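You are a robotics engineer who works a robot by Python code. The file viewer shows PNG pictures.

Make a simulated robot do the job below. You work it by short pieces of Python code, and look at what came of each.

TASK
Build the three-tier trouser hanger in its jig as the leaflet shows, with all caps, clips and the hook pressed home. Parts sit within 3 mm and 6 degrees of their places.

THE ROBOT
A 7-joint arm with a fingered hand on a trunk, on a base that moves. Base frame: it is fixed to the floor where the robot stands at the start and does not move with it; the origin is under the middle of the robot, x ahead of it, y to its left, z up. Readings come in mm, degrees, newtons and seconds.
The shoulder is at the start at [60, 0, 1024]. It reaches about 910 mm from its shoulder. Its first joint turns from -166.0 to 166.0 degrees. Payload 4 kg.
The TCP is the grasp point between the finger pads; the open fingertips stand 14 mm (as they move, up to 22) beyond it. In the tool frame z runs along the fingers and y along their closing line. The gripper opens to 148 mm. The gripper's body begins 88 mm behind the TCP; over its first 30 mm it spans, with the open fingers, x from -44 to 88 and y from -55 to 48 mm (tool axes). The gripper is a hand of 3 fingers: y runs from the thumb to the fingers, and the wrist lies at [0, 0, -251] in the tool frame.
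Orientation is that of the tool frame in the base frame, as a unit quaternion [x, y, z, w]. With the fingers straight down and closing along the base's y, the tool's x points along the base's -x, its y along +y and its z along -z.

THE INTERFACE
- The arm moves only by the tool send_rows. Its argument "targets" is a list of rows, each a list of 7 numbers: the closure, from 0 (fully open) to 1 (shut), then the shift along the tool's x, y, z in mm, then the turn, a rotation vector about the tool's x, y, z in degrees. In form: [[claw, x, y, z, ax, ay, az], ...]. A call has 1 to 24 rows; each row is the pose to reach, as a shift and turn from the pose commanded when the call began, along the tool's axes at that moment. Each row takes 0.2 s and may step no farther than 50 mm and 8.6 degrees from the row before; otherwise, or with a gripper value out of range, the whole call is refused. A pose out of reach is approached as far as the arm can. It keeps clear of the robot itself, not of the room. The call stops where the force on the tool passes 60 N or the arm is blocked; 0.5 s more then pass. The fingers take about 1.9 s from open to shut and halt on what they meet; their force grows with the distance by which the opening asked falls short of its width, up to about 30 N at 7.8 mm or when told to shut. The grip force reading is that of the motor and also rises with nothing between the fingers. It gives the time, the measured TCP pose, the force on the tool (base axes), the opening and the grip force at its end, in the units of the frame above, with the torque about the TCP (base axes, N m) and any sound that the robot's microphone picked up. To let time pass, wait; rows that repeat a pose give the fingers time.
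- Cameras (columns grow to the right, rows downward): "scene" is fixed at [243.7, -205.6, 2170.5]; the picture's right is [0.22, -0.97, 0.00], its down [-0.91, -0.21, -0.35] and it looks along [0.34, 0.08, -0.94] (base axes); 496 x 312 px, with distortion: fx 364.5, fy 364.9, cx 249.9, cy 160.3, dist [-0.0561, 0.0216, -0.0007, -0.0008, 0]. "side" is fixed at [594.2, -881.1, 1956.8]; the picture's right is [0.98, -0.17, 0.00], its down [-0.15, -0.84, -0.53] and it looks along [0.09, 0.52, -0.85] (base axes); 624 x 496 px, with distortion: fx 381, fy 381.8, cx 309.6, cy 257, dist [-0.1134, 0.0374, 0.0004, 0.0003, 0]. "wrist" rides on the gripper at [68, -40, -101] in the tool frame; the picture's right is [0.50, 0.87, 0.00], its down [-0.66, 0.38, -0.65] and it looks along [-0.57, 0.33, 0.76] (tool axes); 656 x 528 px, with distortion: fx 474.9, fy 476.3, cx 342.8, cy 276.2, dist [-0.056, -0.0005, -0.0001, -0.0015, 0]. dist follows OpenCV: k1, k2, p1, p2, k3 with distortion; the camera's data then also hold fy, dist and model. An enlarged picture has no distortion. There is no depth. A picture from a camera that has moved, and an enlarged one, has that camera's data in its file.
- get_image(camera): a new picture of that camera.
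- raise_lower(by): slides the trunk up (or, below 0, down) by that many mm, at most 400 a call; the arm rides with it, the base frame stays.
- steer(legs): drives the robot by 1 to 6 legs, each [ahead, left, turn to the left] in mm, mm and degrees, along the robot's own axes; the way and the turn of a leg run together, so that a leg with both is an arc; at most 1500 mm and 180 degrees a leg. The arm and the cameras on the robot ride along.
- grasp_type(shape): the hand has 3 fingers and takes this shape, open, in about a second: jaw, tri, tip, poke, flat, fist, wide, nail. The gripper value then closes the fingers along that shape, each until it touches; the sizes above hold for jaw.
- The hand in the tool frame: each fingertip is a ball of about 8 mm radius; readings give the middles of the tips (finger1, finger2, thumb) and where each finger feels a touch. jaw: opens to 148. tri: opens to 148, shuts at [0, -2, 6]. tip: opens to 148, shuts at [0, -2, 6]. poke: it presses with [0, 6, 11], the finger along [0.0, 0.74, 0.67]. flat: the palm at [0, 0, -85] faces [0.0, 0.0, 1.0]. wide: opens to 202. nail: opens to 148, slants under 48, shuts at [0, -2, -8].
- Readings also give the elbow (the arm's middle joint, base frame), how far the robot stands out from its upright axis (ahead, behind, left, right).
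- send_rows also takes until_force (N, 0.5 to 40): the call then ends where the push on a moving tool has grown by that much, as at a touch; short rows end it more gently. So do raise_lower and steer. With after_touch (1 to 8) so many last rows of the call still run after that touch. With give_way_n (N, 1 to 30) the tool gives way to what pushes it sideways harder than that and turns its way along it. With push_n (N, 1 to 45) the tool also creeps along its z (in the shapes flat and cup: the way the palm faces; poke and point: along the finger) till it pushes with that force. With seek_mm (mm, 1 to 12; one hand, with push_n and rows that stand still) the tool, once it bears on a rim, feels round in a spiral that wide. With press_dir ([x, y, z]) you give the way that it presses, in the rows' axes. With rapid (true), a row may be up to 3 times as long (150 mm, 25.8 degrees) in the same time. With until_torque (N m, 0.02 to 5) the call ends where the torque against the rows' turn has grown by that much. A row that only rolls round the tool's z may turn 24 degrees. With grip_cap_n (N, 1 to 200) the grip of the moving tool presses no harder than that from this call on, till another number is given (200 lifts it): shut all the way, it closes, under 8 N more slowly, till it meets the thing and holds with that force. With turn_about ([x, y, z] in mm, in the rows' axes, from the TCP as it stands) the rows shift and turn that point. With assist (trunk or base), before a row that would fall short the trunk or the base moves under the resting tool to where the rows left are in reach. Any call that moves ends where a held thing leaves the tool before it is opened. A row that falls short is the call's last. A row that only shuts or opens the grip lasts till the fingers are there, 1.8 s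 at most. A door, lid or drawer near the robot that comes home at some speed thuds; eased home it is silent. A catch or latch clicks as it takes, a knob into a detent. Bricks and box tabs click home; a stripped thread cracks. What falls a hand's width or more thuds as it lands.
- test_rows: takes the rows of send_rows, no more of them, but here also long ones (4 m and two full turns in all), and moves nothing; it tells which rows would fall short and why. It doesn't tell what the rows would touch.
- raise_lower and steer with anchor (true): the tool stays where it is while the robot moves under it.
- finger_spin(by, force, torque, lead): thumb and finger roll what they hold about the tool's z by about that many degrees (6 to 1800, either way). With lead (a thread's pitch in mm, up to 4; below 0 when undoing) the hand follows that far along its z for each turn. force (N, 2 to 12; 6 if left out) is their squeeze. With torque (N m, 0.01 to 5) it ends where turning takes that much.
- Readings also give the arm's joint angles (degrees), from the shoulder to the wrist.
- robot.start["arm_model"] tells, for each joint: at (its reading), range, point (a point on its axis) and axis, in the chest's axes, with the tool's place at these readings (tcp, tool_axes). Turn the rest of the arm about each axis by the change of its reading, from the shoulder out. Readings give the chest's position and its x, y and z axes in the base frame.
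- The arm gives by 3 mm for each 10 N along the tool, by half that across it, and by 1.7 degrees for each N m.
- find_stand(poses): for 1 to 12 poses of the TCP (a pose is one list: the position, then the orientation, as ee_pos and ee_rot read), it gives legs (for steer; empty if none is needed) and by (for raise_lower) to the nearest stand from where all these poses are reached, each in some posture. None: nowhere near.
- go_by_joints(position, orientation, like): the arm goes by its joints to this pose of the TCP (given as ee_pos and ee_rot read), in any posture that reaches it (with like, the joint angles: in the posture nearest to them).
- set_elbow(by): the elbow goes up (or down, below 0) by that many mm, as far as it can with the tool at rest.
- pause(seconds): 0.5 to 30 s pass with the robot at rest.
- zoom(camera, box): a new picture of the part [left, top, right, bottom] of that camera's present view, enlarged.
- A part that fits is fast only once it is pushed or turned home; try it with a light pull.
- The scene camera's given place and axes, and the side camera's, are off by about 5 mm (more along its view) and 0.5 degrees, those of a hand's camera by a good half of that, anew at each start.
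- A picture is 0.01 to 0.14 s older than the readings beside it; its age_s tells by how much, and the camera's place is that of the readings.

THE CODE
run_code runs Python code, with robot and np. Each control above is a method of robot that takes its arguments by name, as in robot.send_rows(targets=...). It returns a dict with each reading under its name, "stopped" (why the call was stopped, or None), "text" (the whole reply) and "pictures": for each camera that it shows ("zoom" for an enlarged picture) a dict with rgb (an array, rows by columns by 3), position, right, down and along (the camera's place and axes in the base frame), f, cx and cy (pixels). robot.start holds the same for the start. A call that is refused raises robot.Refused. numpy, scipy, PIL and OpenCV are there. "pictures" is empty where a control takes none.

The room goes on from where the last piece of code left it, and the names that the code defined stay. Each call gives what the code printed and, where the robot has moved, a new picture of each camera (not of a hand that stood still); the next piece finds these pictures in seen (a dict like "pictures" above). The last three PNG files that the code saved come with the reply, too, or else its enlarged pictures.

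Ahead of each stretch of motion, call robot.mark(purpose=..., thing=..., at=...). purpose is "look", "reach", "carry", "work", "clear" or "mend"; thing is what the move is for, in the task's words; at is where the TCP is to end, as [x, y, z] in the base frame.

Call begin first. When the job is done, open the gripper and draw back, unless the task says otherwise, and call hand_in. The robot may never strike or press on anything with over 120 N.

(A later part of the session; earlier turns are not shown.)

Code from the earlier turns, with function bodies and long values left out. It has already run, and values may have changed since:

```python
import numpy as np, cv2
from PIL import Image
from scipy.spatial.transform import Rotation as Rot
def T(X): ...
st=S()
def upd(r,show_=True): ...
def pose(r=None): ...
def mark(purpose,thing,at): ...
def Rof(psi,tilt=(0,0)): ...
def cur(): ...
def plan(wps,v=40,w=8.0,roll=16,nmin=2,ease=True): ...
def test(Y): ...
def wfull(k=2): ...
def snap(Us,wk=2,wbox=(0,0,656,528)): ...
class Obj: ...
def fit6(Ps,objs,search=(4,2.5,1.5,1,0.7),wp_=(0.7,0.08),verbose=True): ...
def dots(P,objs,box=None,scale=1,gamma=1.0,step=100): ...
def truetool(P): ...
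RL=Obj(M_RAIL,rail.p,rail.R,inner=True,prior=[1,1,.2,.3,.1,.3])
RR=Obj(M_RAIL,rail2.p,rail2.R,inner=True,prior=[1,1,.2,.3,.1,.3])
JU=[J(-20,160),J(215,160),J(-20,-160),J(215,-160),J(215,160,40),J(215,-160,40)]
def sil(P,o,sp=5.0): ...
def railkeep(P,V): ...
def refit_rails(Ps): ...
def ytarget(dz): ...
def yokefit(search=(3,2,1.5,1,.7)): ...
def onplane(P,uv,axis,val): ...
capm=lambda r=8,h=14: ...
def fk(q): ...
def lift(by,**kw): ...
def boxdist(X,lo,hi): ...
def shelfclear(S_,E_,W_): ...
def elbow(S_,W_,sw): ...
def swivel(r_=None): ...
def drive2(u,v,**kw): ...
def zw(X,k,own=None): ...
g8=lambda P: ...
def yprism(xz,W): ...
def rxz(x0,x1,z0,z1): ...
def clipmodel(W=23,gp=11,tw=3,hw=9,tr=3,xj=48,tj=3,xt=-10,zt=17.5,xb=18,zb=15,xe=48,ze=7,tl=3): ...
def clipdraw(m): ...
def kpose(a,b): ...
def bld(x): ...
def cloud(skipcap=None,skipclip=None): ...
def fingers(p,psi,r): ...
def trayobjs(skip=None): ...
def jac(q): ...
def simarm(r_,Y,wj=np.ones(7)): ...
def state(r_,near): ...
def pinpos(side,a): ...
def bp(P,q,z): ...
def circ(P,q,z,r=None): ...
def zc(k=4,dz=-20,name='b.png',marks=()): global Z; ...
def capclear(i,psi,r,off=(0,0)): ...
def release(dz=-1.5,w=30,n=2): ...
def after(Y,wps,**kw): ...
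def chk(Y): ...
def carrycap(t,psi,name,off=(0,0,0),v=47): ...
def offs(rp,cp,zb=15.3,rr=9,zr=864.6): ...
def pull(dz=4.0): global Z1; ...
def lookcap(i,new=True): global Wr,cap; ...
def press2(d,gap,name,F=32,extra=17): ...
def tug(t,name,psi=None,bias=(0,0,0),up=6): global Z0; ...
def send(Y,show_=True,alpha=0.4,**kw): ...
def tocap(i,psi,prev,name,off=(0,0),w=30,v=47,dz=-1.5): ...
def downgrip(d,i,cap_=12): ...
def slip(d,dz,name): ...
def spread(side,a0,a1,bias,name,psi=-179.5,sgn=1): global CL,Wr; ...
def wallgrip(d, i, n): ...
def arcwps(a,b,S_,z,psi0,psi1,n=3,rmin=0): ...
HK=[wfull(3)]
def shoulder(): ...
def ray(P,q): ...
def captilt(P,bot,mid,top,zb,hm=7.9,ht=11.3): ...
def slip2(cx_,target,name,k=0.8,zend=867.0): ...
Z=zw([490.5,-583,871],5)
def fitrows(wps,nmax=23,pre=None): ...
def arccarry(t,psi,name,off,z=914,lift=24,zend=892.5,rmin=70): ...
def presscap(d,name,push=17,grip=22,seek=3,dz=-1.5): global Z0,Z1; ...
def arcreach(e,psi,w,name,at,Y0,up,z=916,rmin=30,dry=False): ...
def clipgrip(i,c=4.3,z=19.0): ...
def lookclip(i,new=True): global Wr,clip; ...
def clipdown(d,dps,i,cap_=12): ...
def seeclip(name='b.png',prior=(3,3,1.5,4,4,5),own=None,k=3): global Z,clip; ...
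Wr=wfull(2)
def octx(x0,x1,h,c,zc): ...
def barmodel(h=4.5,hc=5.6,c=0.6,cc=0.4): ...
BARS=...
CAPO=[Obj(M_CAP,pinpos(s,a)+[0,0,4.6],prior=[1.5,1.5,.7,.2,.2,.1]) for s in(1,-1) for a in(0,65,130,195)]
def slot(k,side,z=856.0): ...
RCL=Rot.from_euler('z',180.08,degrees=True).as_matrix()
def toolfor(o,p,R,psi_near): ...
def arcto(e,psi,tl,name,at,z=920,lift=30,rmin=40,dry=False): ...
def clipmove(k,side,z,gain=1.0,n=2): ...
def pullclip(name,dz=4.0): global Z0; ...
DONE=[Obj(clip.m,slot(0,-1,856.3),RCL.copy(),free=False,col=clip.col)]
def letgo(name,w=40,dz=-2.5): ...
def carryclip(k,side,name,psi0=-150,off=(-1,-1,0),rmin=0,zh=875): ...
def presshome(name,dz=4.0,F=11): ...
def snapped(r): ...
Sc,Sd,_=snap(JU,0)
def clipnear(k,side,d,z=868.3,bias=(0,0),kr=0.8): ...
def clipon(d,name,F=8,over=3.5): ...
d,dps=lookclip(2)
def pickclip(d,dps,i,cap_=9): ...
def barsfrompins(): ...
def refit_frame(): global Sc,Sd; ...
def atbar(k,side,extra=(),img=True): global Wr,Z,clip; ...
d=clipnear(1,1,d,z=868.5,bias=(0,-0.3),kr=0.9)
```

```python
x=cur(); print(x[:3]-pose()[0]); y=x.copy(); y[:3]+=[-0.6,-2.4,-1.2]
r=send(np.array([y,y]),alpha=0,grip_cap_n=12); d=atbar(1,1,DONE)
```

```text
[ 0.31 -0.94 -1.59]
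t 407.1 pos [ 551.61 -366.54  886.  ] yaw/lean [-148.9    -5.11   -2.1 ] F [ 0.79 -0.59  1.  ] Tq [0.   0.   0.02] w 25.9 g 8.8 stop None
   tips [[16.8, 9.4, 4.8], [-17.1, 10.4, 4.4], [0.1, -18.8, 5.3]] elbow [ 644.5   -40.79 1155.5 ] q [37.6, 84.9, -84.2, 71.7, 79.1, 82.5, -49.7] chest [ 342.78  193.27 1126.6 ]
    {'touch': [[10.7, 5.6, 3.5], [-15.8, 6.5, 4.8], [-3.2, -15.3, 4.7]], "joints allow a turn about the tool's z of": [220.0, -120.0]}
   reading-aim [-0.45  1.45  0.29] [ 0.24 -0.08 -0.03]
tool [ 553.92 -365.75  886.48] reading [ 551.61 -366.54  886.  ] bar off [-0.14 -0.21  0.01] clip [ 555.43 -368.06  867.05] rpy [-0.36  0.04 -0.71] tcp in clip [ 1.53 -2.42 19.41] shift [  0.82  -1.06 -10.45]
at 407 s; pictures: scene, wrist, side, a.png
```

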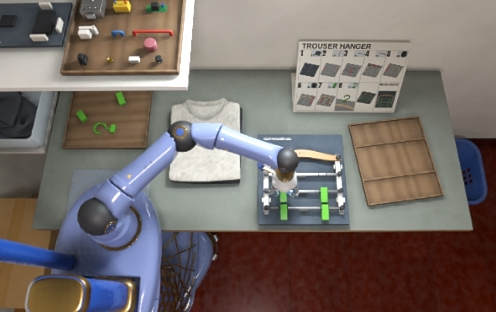

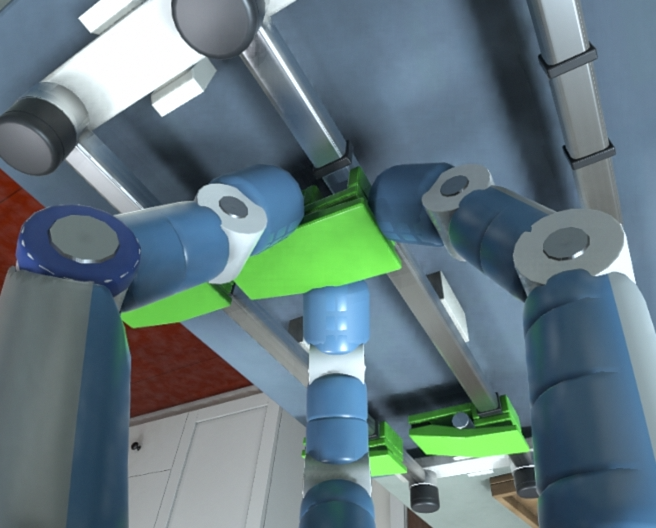

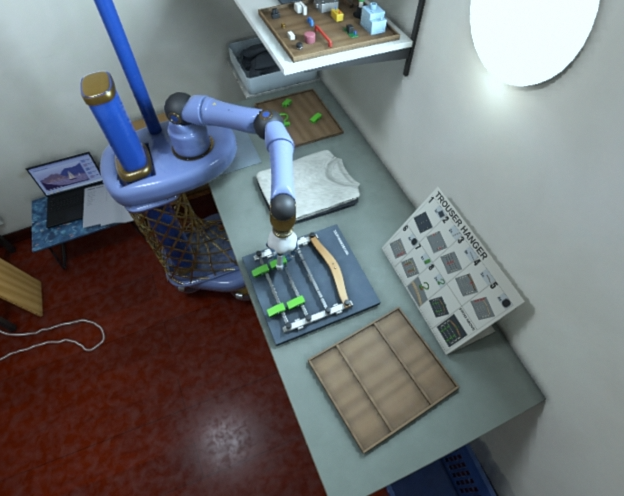

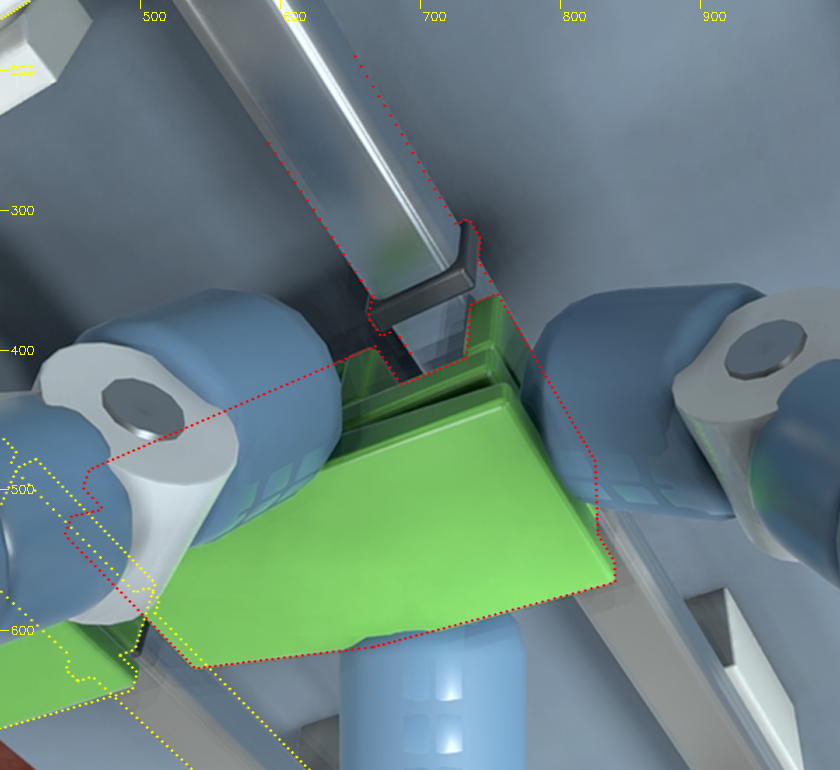

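```python
r=clipon(np.array([0.7,-0.6,d[2]]),'fourth clip',over=4.5)
if snapped(r): pullclip('fourth clip',4+0.3*max(0,r['ft_force'][2])+0.5)
else: d=atbar(1,1,DONE)
```

```text
t 409.9 pos [ 552.12 -365.22  874.6 ] yaw/lean [-148.86   -5.12   -2.11] F [ 0.4 -0.5  2.8] Tq [0.08 0.02 0.02] w 26.8 g 12.1 stop stopped in row 10: the force on the tool changed by as much as was asked; the commanded pose now lies on the row's line, as far along as the tool got
   tips [[15.2, 8.2, 4.9], [-17.1, 10.4, 4.4], [0.1, -18.8, 5.3]] elbow [ 645.44  -40.28 1151.6 ] q [37.8, 85.5, -83.0, 71.3, 79.2, 81.3, -49.3] chest [ 342.78  193.27 1126.5 ]
    {'touch': [[11.3, 5.5, 4.0], [-16.1, 6.1, 5.2], [-2.9, -13.8, 5.6]], "joints allow a turn about the tool's z of": [220.0, -120.0], 'heard': 'snap', 'stopped in row 10': "the force on the tool changed by as much as was asked; the commanded pose now lies on the row's line, as far along as the tool got"}
t 410.5 pos [ 552.6  -367.17  875.2 ] yaw/lean [-148.87   -5.14   -2.  ] F [-0.01 -2.77 -3.  ] Tq [ 0.02 -0.03  0.04] w 26.7 g 12.2 stop None
   tips [[14.8, 8.7, 5.4], [-17.1, 10.4, 4.4], [0.5, -18.2, 5.4]] elbow [ 646.69  -41.08 1147.9 ] q [37.6, 85.3, -83.0, 71.6, 79.1, 81.4, -49.5] chest [ 342.86  192.74 1126.5 ]
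    {'touch': [[11.0, 6.2, 3.7], [-16.3, 6.5, 4.8], [-2.2, -14.1, 5.0]], "joints allow a turn about the tool's z of": [220.0, -120.0]}
   reading-aim [-0.16  1.42 -3.9 ] [ 0.36 -0.06  0.01]
at 411 s; pictures: scene, wrist, side, b.png
```

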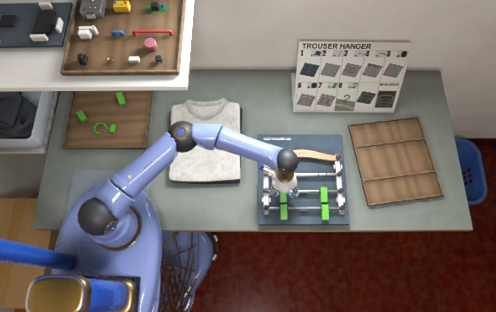

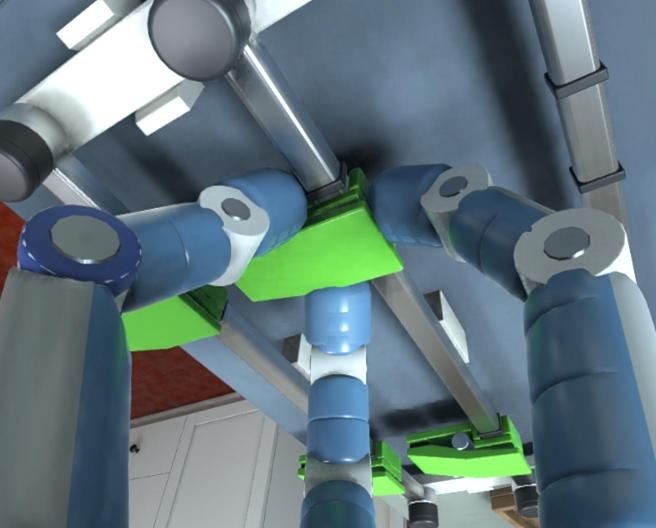

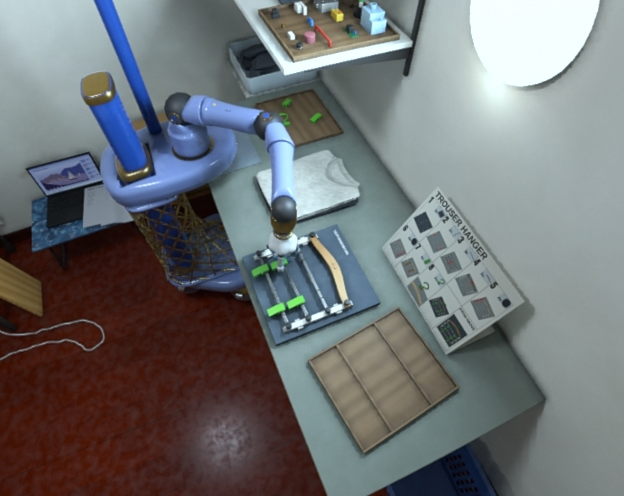

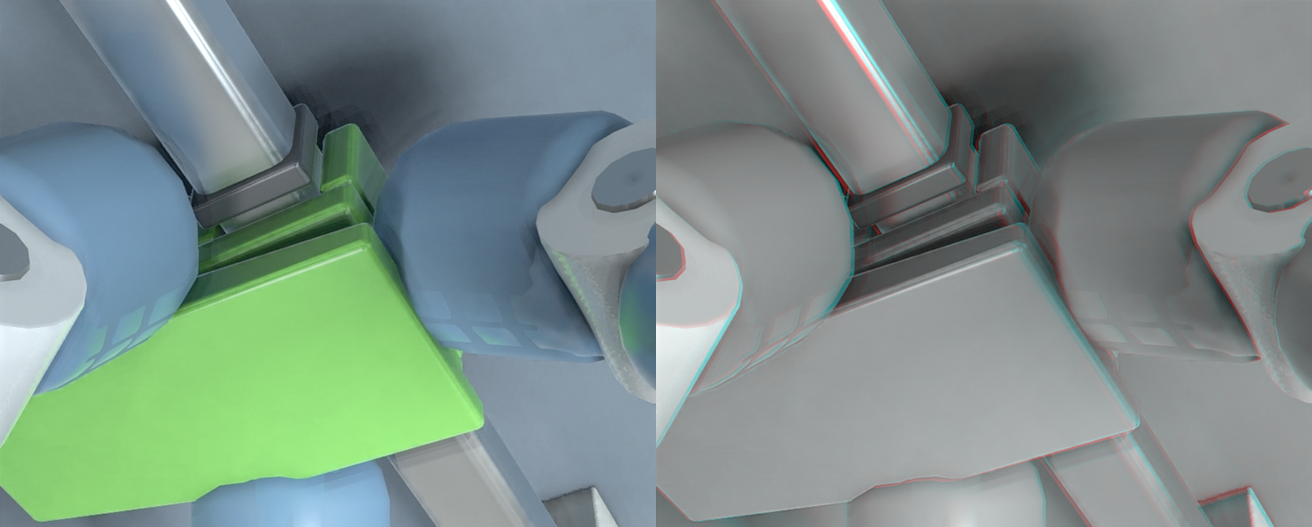

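```python
def torows(Y):
    x=cur(); p0,Rr=x[:3],Rof(x[3],x[4:6]); rows=[]; last=np.zeros(3)
    for y in Y:
        rv=Rot.from_matrix(Rr.T@Rof(y[3],y[4:6])).as_rotvec(degrees=True); n=np.linalg.norm(rv)
        if n>60:
            alt=rv*(1-360/n)
            if np.linalg.norm(alt-last)<np.linalg.norm(rv-last): rv=alt
        last=rv; rows.append([float(np.clip(y[6],0,1)),*map(float,Rr.T@(y[:3]-p0)),*map(float,rv)])
    return rows
DONE.append(Obj(clip.m,slot(1,1,856.7),RCL.copy(),free=False,col=clip.col))
p,R=pose(); st.cmd=(p+[0,0,1.0],R)
Y0=letgo('fourth clip',dz=-1.5); g,yaw=clipgrip(5,c=3.0); e=g+[-3.0,0.5,24]
r=arcreach(e,yaw-90,42,'fifth clip',g,Y0,908,rmin=40)
HK.append(wfull(2)); d,dps=lookclip(5)
```

```text
heard None
rows 24 end q [-70.01  79.6  -77.35  87.64  78.85  78.   -56.05] j7 range -59.9340052882037 -49.663693259053815 min clear 87.38859745164694 min swivel 73.69341986443007
{'rapid': True}
t 417.1 pos [868.82 444.67 868.8 ] yaw/lean [-49.79   0.02  -0.41] F [-0.48 -0.3   0.4 ] Tq [0.04 0.02 0.01] w 42.3 g 0.1 stop None
   tips [[24.6, 14.1, 6.0], [-25.3, 14.9, 6.0], [-0.2, -28.9, 6.1]] elbow [ 546.94  494.25 1178.5 ] q [-69.7, 79.6, -77.5, 86.7, 78.3, 78.2, -55.1] chest [ 342.99  193.32 1125.9 ]
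    {"joints allow a turn about the tool's z of": [220.0, -120.0]}
   reading-aim [1.92 2.43 0.1 ] [-0.41 -0.02 -0.33]
tool [870.18 444.15 869.28] [-49.6   -0.04  -0.48] clip [867.64 439.82 825.68] 40.5 shift [  0.73  -1.54 -24.6 ] dpsi 0.14
at 417 s; pictures: scene, wrist, side, a.png
```

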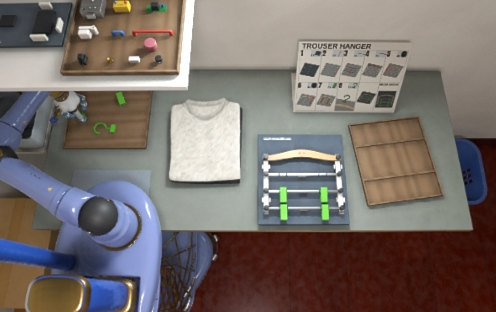

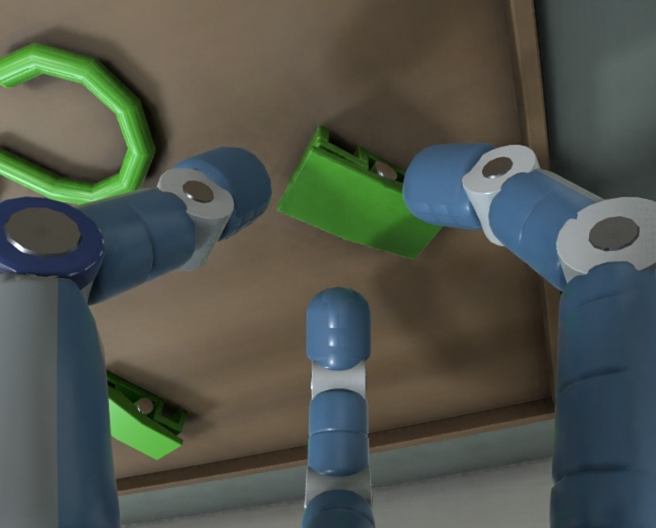

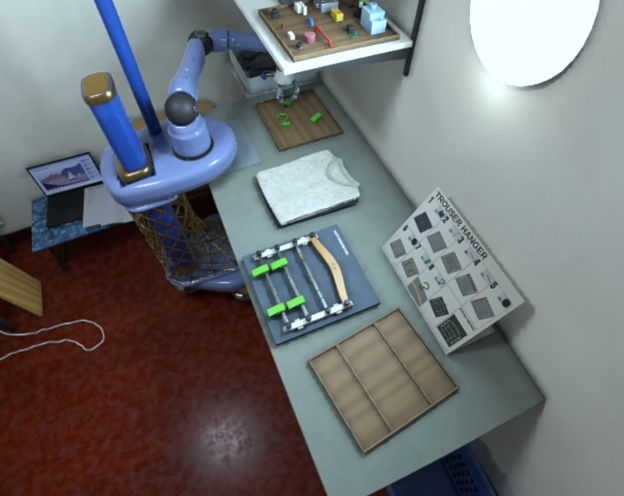

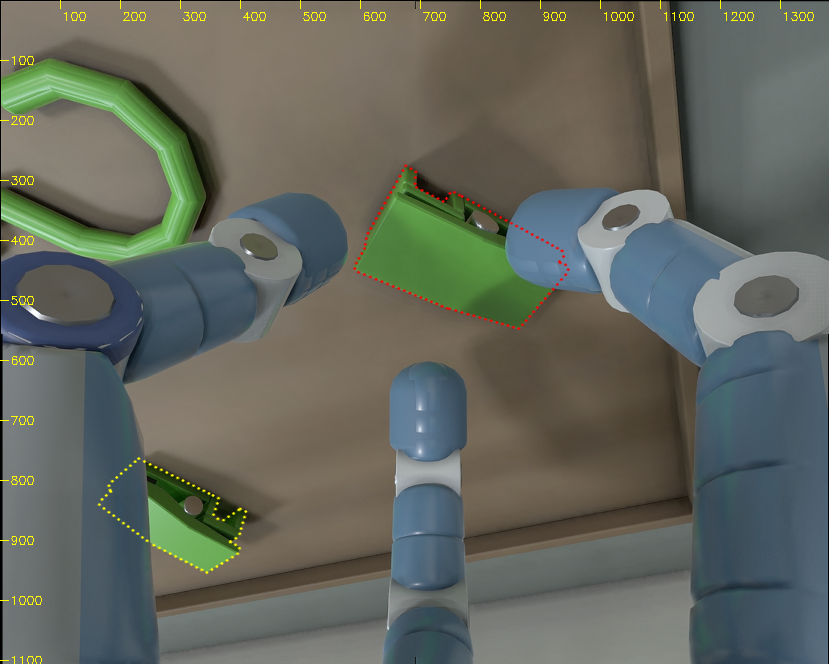

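```python
def send(Y,show_=True,alpha=0.4,**kw):
    Y=np.array(Y)
    while len(Y):
        x=cur(); k=min(24,len(Y))
        Yk=Y[:k]; r=robot.send_rows(targets=torows(Yk),**kw); y=Y[k-1]; st.claw=float(np.clip(y[6],0,1)); st.psi=y[3]
        free=r['stopped'] is None and not any(q in kw for q in('push_n','give_way_n'))
        upd(r,show_); Y=Y[k:]
        if free:
            p,R=pose(); Rc=Rof(y[3],y[4:6]); a=alpha if np.linalg.norm(r['ft_force'])<2.5 and not len(Y) else 0
            if show_: print('   reading-aim',p-y[:3],Rot.from_matrix(R@Rc.T).as_rotvec(degrees=True))
            st.cmd=(y[:3]+a*(p-y[:3]),Rot.from_rotvec(0.7*a*Rot.from_matrix(R@Rc.T).as_rotvec()).as_matrix()@Rc)
        elif r['stopped'] and "row's line" in r['stopped']:
            n=int(r['stopped'].split('row ')[1].split(':')[0]); y=Yk[min(n,k)-1]; p,R=pose()
            st.cmd=(np.array([y[0],y[1],p[2]-max(0,r['ft_force'][2])*0.3]),Rof(y[3],y[4:6])); st.claw=float(np.clip(y[6],0,1)); st.psi=y[3]
        else: st.cmd=None
        if r['stopped']: break
    return r
def fitrows(wps,nmax=23,pre=None):
    for v in range(40,130,2):
        kw=dict(v=v,w=max(8.0,v*0.2))
        Y=plan(wps,**kw) if pre is None else after(pre,wps,**kw)
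        if len(Y)<=nmax: break
    X=np.vstack([cur() if pre is None else pre[-1],Y]); big=np.linalg.norm(np.diff(X[:,:3],axis=0),axis=1).max(); tn=np.linalg.norm(np.diff(X[:,3:6],axis=0),axis=1).max()
    return Y,({'rapid':True} if big>49.5 or tn>8.4 else {})
ok=pickclip([-0.4,-1.2,-24.8],dps,5,10)
if ok:
    pt,psi,tl=toolfor(clip,slot(2,1,874),RCL,-270); print(pt,psi,tl)
    Y=arcto(pt,psi,tl,'fifth clip',pt,rmin=20,dry=True); print(np.round(Y[:,:6])); test(Y)
```

```text
t 420.4 pos [867.77 440.5  843.9 ] yaw/lean [-49.79   0.08  -0.31] F [-0.18  0.55  0.  ] Tq [0. 0. 0.] w 24.5 g 9.9 stop None
   tips [[16.5, 9.4, 4.7], [-16.2, 8.3, 4.8], [0.1, -16.2, 3.9]] elbow [ 555.63  490.96 1169.4 ] q [-69.1, 81.1, -75.0, 87.0, 79.7, 75.6, -55.9] chest [ 341.98  195.19 1125.7 ]
    {'mean force': [-0.14, -0.15, -0.04], 'touch': [[11.6, 9.4, 4.7], [-11.8, 9.3, 5.0], [0.0, -10.2, 3.9]], "joints allow a turn about the tool's z of": [220.0, -120.0]}
clip [868.13 438.5  827.91] rpy [ 2.52  1.3  42.38] tcp in clip [ 1.26  2.09 16.58]
clip [868.03 438.55 828.02] rpy [ 2.71  1.37 42.31] tcp in clip [ 1.28  2.04 16.46]
[ 620.12 -370.92  890.46] -271.89686293557406 [3.01 1.14]
rows 24 end q [ 42.23  86.26 -85.56  54.25  82.91  91.47  85.42] j7 range -56.30714840701221 85.42479984724332 min clear 74.80571459634058 min swivel 72.79546006515865
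{'rapid': True}
[[ 867.  442.  856.  -49.   -0.   -0.]
 [ 874.  430.  890.  -53.   -0.   -0.]
 [ 889.  400.  903.  -61.   -0.   -0.]
 [ 900.  368.  909.  -70.   -0.   -0.]
 [ 909.  333.  912.  -79.   -0.   -0.]
 [ 917.  295.  915.  -88.   -0.   -0.]
 [ 924.  254.  917.  -99.   -0.   -0.]
 [ 931.  209.  919. -110.   -0.   -0.]
 [ 935.  163.  920. -121.   -0.   -0.]
 [ 935.  114.  920. -134.   -0.   -0.]
 [ 929.   64.  920. -146.   -0.   -0.]
 [ 916.   12.  920. -159.   -0.   -0.]
 [ 898.  -39.  920. -171.   -0.   -0.]
 [ 879.  -88.  920. -184.   -0.   -0.]
 [ 859. -133.  920. -196.   -0.   -0.]
 [ 834. -174.  920. -207.   -0.   -0.]
 [ 804. -213.  920. -218.   -0.   -0.]
 [ 773. -248.  920. -229.   -0.   -0.]
 [ 742. -280.  920. -238.   -0.   -0.]
 [ 711. -308.  920. -248.   -0.   -0.]
 [ 682. -332.  919. -256.   -0.    0.]
 [ 652. -353.  908. -264.    1.    0.]
 [ 620. -371.  890. -272.    3.    1.]
 [ 620. -371.  890. -272.    3.    1.]]
every row is in reach
fingertips at the last pose, as now bent (base frame): [[681.0, -244.0, 886.0], [675.0, -211.0, 888.0], [703.0, -223.0, 887.0]]
at 420 s; pictures: scene, wrist, side, b.png
```

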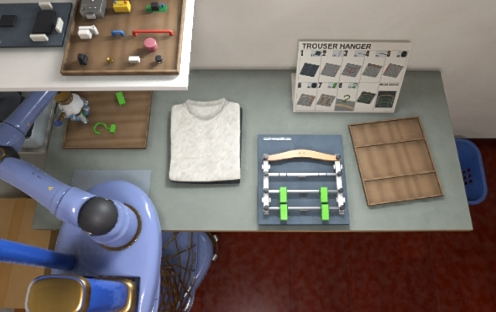

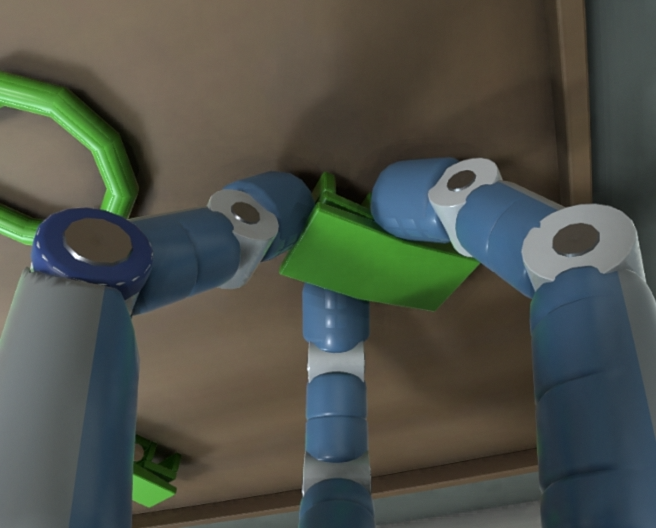

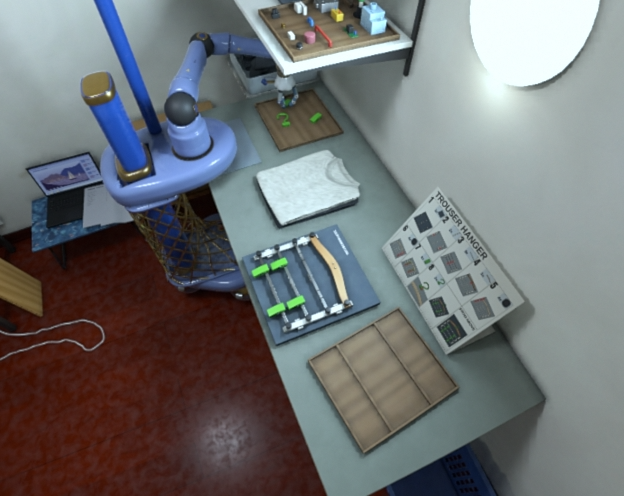

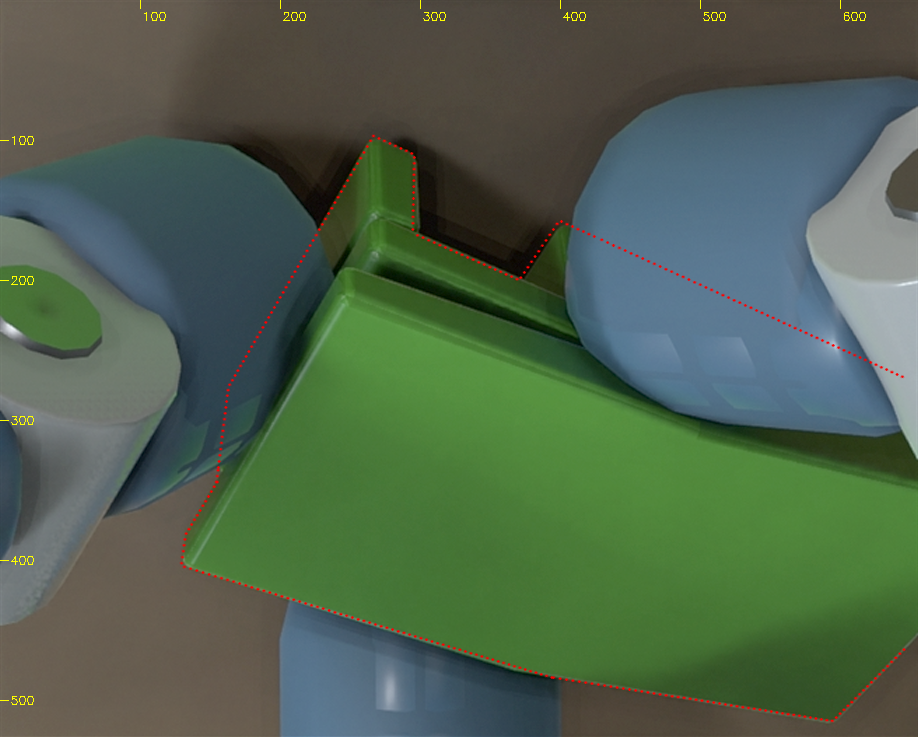

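```python
import inspect
print(pose())
```

```text
(array([867.77, 440.5 , 843.9 ]), array([[-0.65,  0.76,  0.  ],
       [ 0.76,  0.65, -0.01],
       [-0.01, -0.  , -1.  ]]))
at 420 s; pictures: none, as the robot has not moved
```

```python
r=carryclip(2,1,'fifth clip',psi0=-270,off=(-1,-0.8,0),rmin=20,zh=875)
print(r['stopped'],r.get('heard'),r['width'])
refit_frame(); d=atbar(2,1,DONE,img=False)
Image.fromarray(dots(Wr,BARS+CAPO+[RL,RR,clip]+DONE,None,1,.7)).save('a.png')
```

```text
[ 620.12 -370.92  891.46] -271.89686293557406 [3.01 1.14] br [-0.51  1.52  0.04]
rows 24 end q [ 42.17  86.16 -85.62  54.59  82.86  91.53  85.14] j7 range -56.30714840701221 85.14170017015117 min clear 74.93637709845117 min swivel 72.79546006515865
{'rapid': True}
t 425.4 pos [ 618.95 -369.31  893.1 ] yaw/lean [87.97 -1.16  3.01] F [ 0.19 -0.97 -0.5 ] Tq [-0.05 -0.01 -0.02] w 24.4 g 10.0 stop None
   tips [[16.3, 9.9, 4.7], [-16.6, 9.9, 5.5], [0.5, -14.6, 4.3]] elbow [ 629.84  -57.17 1145.2 ] q [41.5, 86.8, -86.6, 55.5, 83.9, 91.8, 85.0] chest [ 342.2   195.25 1129.2 ]
    {'touch': [[12.0, 10.1, 5.2], [-11.2, 10.3, 5.6], [1.1, -9.0, 3.8]], "joints allow a turn about the tool's z of": [80.0, -260.0]}
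   reading-aim [0.19 1.35 1.62] [-0.    0.03 -0.16]
None None 24.4
rails [ 588.97 -305.76  856.21] [ 589.62 -581.5   855.92]
tool [ 621.64 -371.22  894.01] reading [ 618.95 -369.31  893.1 ] bar off [-0.18 -0.62  0.02] clip [ 621.76 -368.85  877.45] rpy [-1.84  0.45  0.1 ] tcp in clip [ 0.    1.84 16.63] shift [ -0.31  -0.5  -20.85]
at 425 s; pictures: scene, wrist, side, a.png
```

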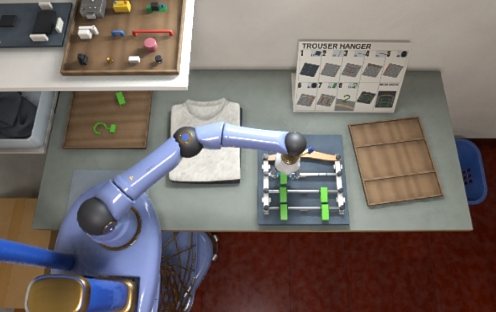

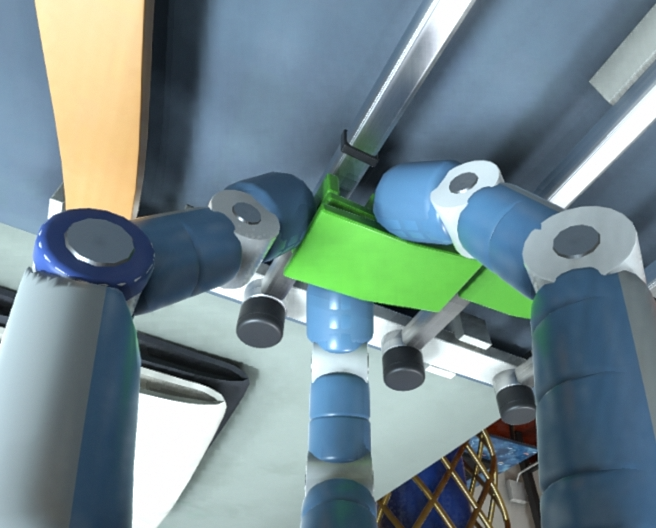

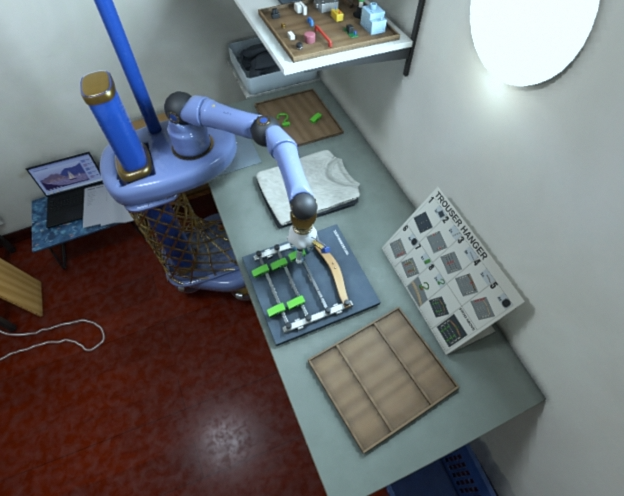

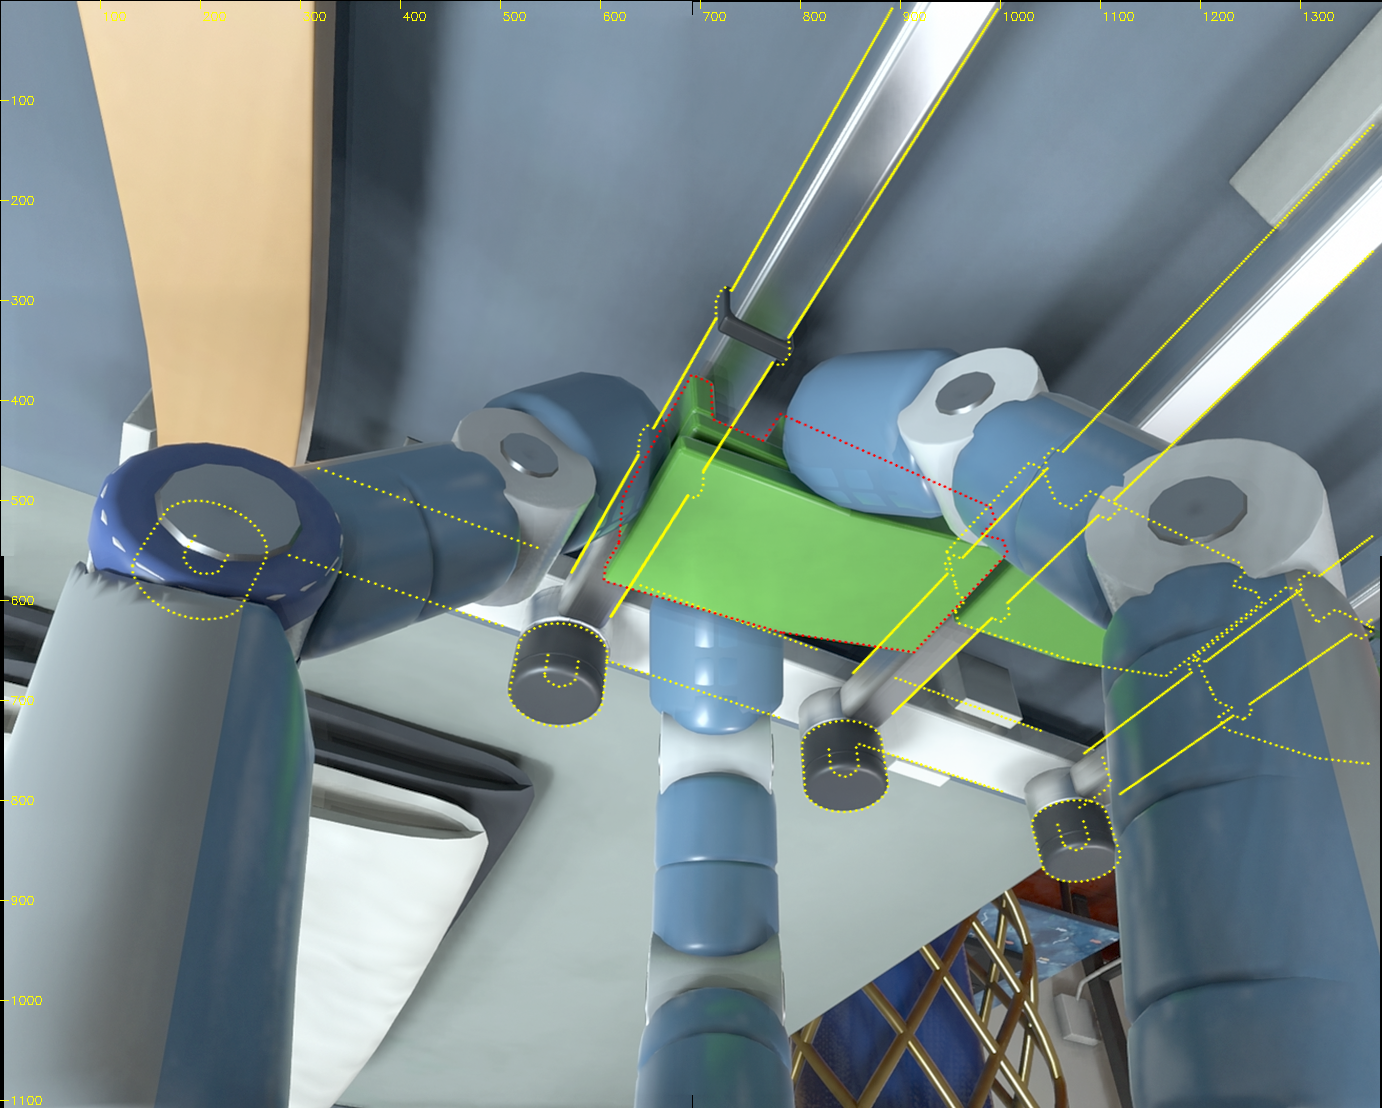

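```python
mark('carry','fifth clip',pose()[0]-[0,0,20])
d=clipnear(2,1,d,z=869.2,bias=(0.1,0.7))
Image.fromarray(dots(Wr,BARS+CAPO+[RL,RR,clip]+DONE,[520,200,1100,750],1.5,.7)).save('a.png')
```

```text
F [-0.4, 0.0, -0.4] None
tool [ 621.27 -371.41  884.17] reading [ 618.99 -370.96  884.3 ] bar off [-0.    0.12  0.03] clip [ 621.28 -369.37  867.42] rpy [-0.35 -0.37  0.44] tcp in clip [ 0.13  1.94 16.76] shift [  0.35   0.77 -10.82]
at 426 s; pictures: scene, wrist, side, a.png
```

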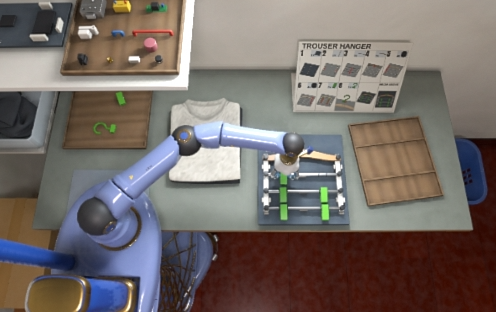

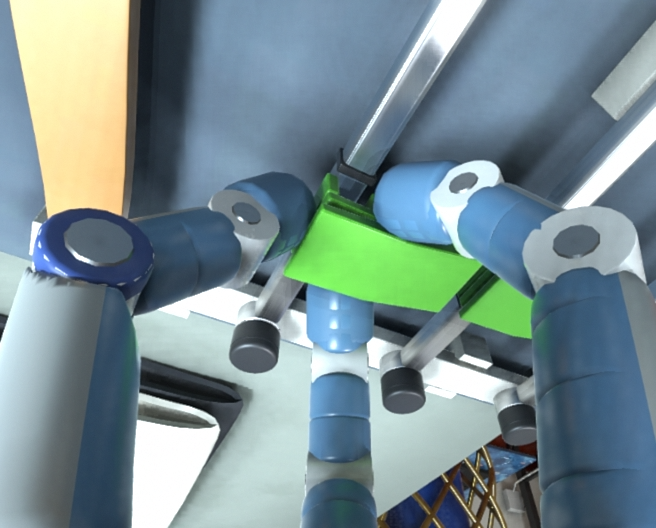

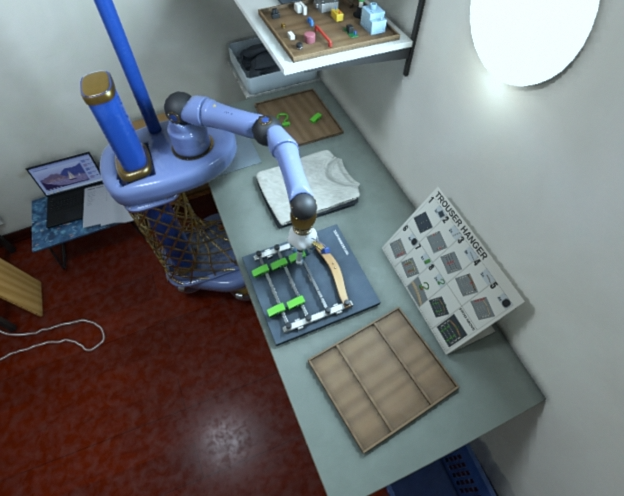

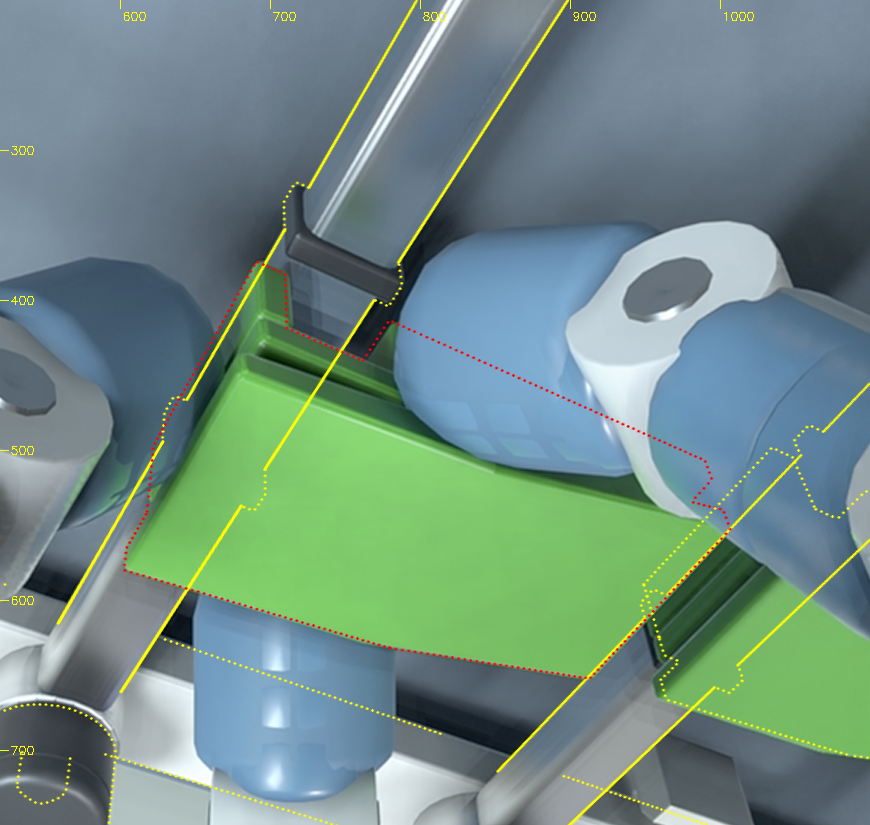

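```python
r=clipon(d*[0.8,0.8,1],'fifth clip',over=4.5); print(r.get('heard'),r['stopped'],r['ft_force'])
d=atbar(2,1,DONE,img=False)
Image.fromarray(dots(Wr,BARS+CAPO+[RL,RR,clip]+DONE,[520,200,1100,750],1.5,.7)).save('a.png')
```

```text
t 428.4 pos [ 620.11 -371.01  872.5 ] yaw/lean [87.87 -1.64  1.19] F [ 0.7  -0.06  5.  ] Tq [0.01 0.02 0.03] w 23.7 g 9.8 stop None
   tips [[16.3, 9.9, 4.7], [-18.0, 10.9, 3.7], [-0.6, -16.5, 5.0]] elbow [ 636.77  -52.78 1131.7 ] q [39.9, 88.3, -85.4, 58.1, 84.4, 88.0, 84.1] chest [ 341.88  195.21 1129.2 ]
    {'touch': [[13.5, 8.5, 3.6], [-13.5, 8.8, 5.4], [-1.1, -10.0, 4.6]], "joints allow a turn about the tool's z of": [80.0, -260.0], 'heard': 'snap'}
   reading-aim [ 1.09 -2.13  3.89] [-0.35  0.14 -0.09]
snap None [0.7, 0.1, 5.0]
tool [ 622.22 -371.93  872.64] reading [ 620.11 -371.01  872.5 ] bar off [0.35 1.12 0.  ] clip [ 622.87 -370.15  856.61] rpy [0.39 0.05 1.17] tcp in clip [ 0.68  1.87 16.02] shift [-0.89  2.54 -0.01]
at 428 s; pictures: scene, wrist, side, a.png
```

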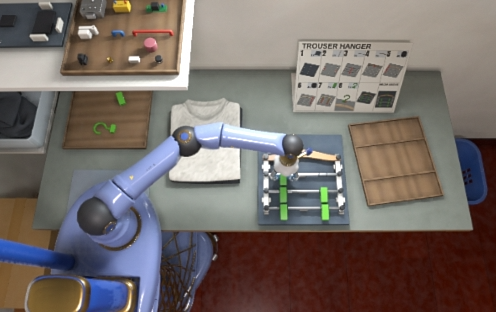

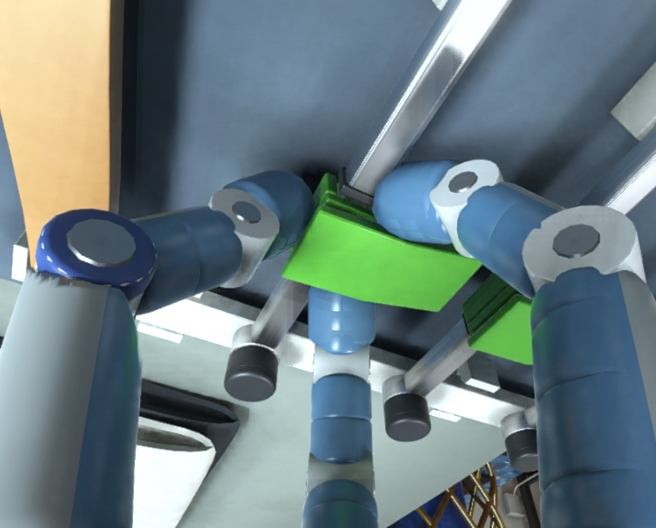

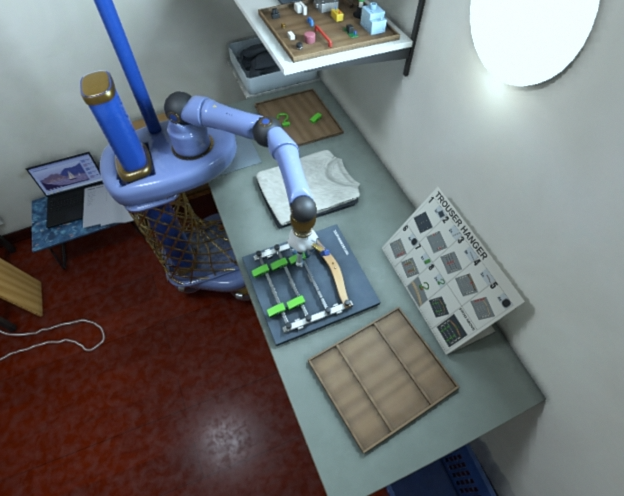

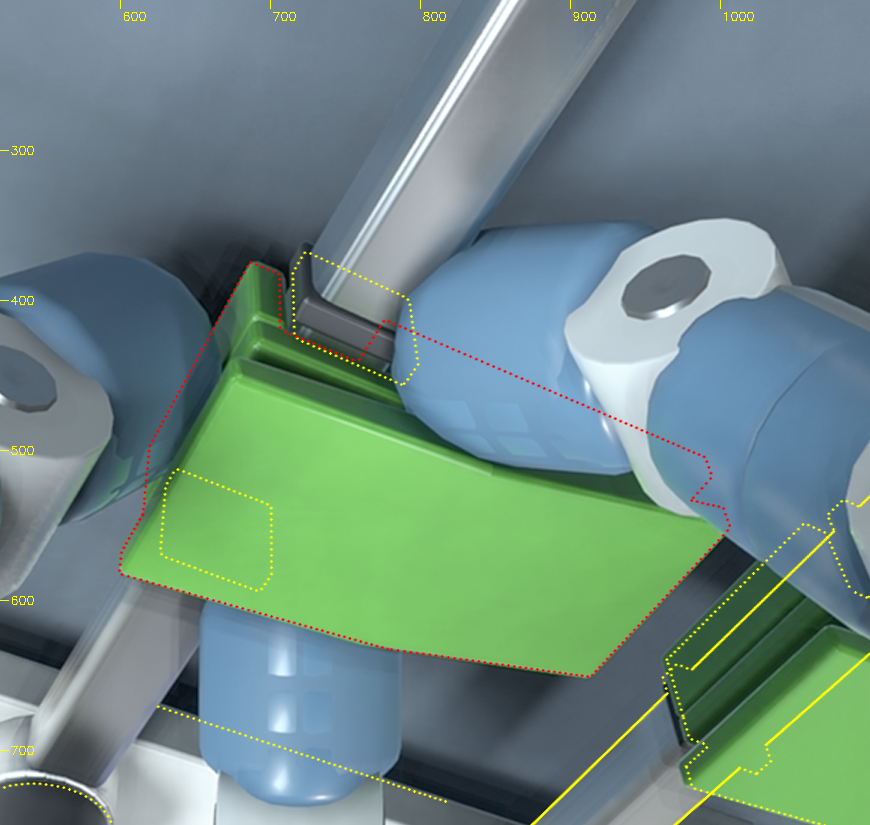

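```python
pullclip('fifth clip',6.0); d=atbar(2,1,DONE,img=False)
Image.fromarray(dots(Wr,BARS+CAPO+[RL,RR,clip]+DONE,[520,200,1100,750],1.5,.7)).save('a.png')
```

```text
t 429.2 pos [ 620.38 -370.25  872.8 ] yaw/lean [88.03 -1.71  1.28] F [-0.52  0.42 -0.8 ] Tq [0.02 0.02 0.01] w 24.3 g 9.6 stop None
   tips [[16.3, 9.9, 4.7], [-17.3, 11.7, 5.0], [-0.6, -16.5, 5.0]] elbow [ 633.68  -50.14 1139.5 ] q [40.0, 88.0, -85.4, 57.9, 84.1, 88.3, 84.2] chest [ 342.11  194.86 1129.1 ]
    {'touch': [[12.7, 9.0, 4.9], [-13.4, 9.0, 5.8], [0.2, -10.0, 3.5]], "joints allow a turn about the tool's z of": [80.0, -260.0]}
   reading-aim [ 1.37 -1.37 -1.81] [-0.26  0.21  0.07]
tool [ 621.67 -371.18  873.76] reading [ 620.38 -370.25  872.8 ] bar off [ 0.41 -0.73 -0.  ] clip [ 622.16 -369.36  856.83] rpy [ 1.25 -0.65  0.95] tcp in clip [ 0.71  2.17 16.88] shift [-0.12 -0.08 -0.23]
at 429 s; pictures: scene, wrist, side, b.png, a.png
```

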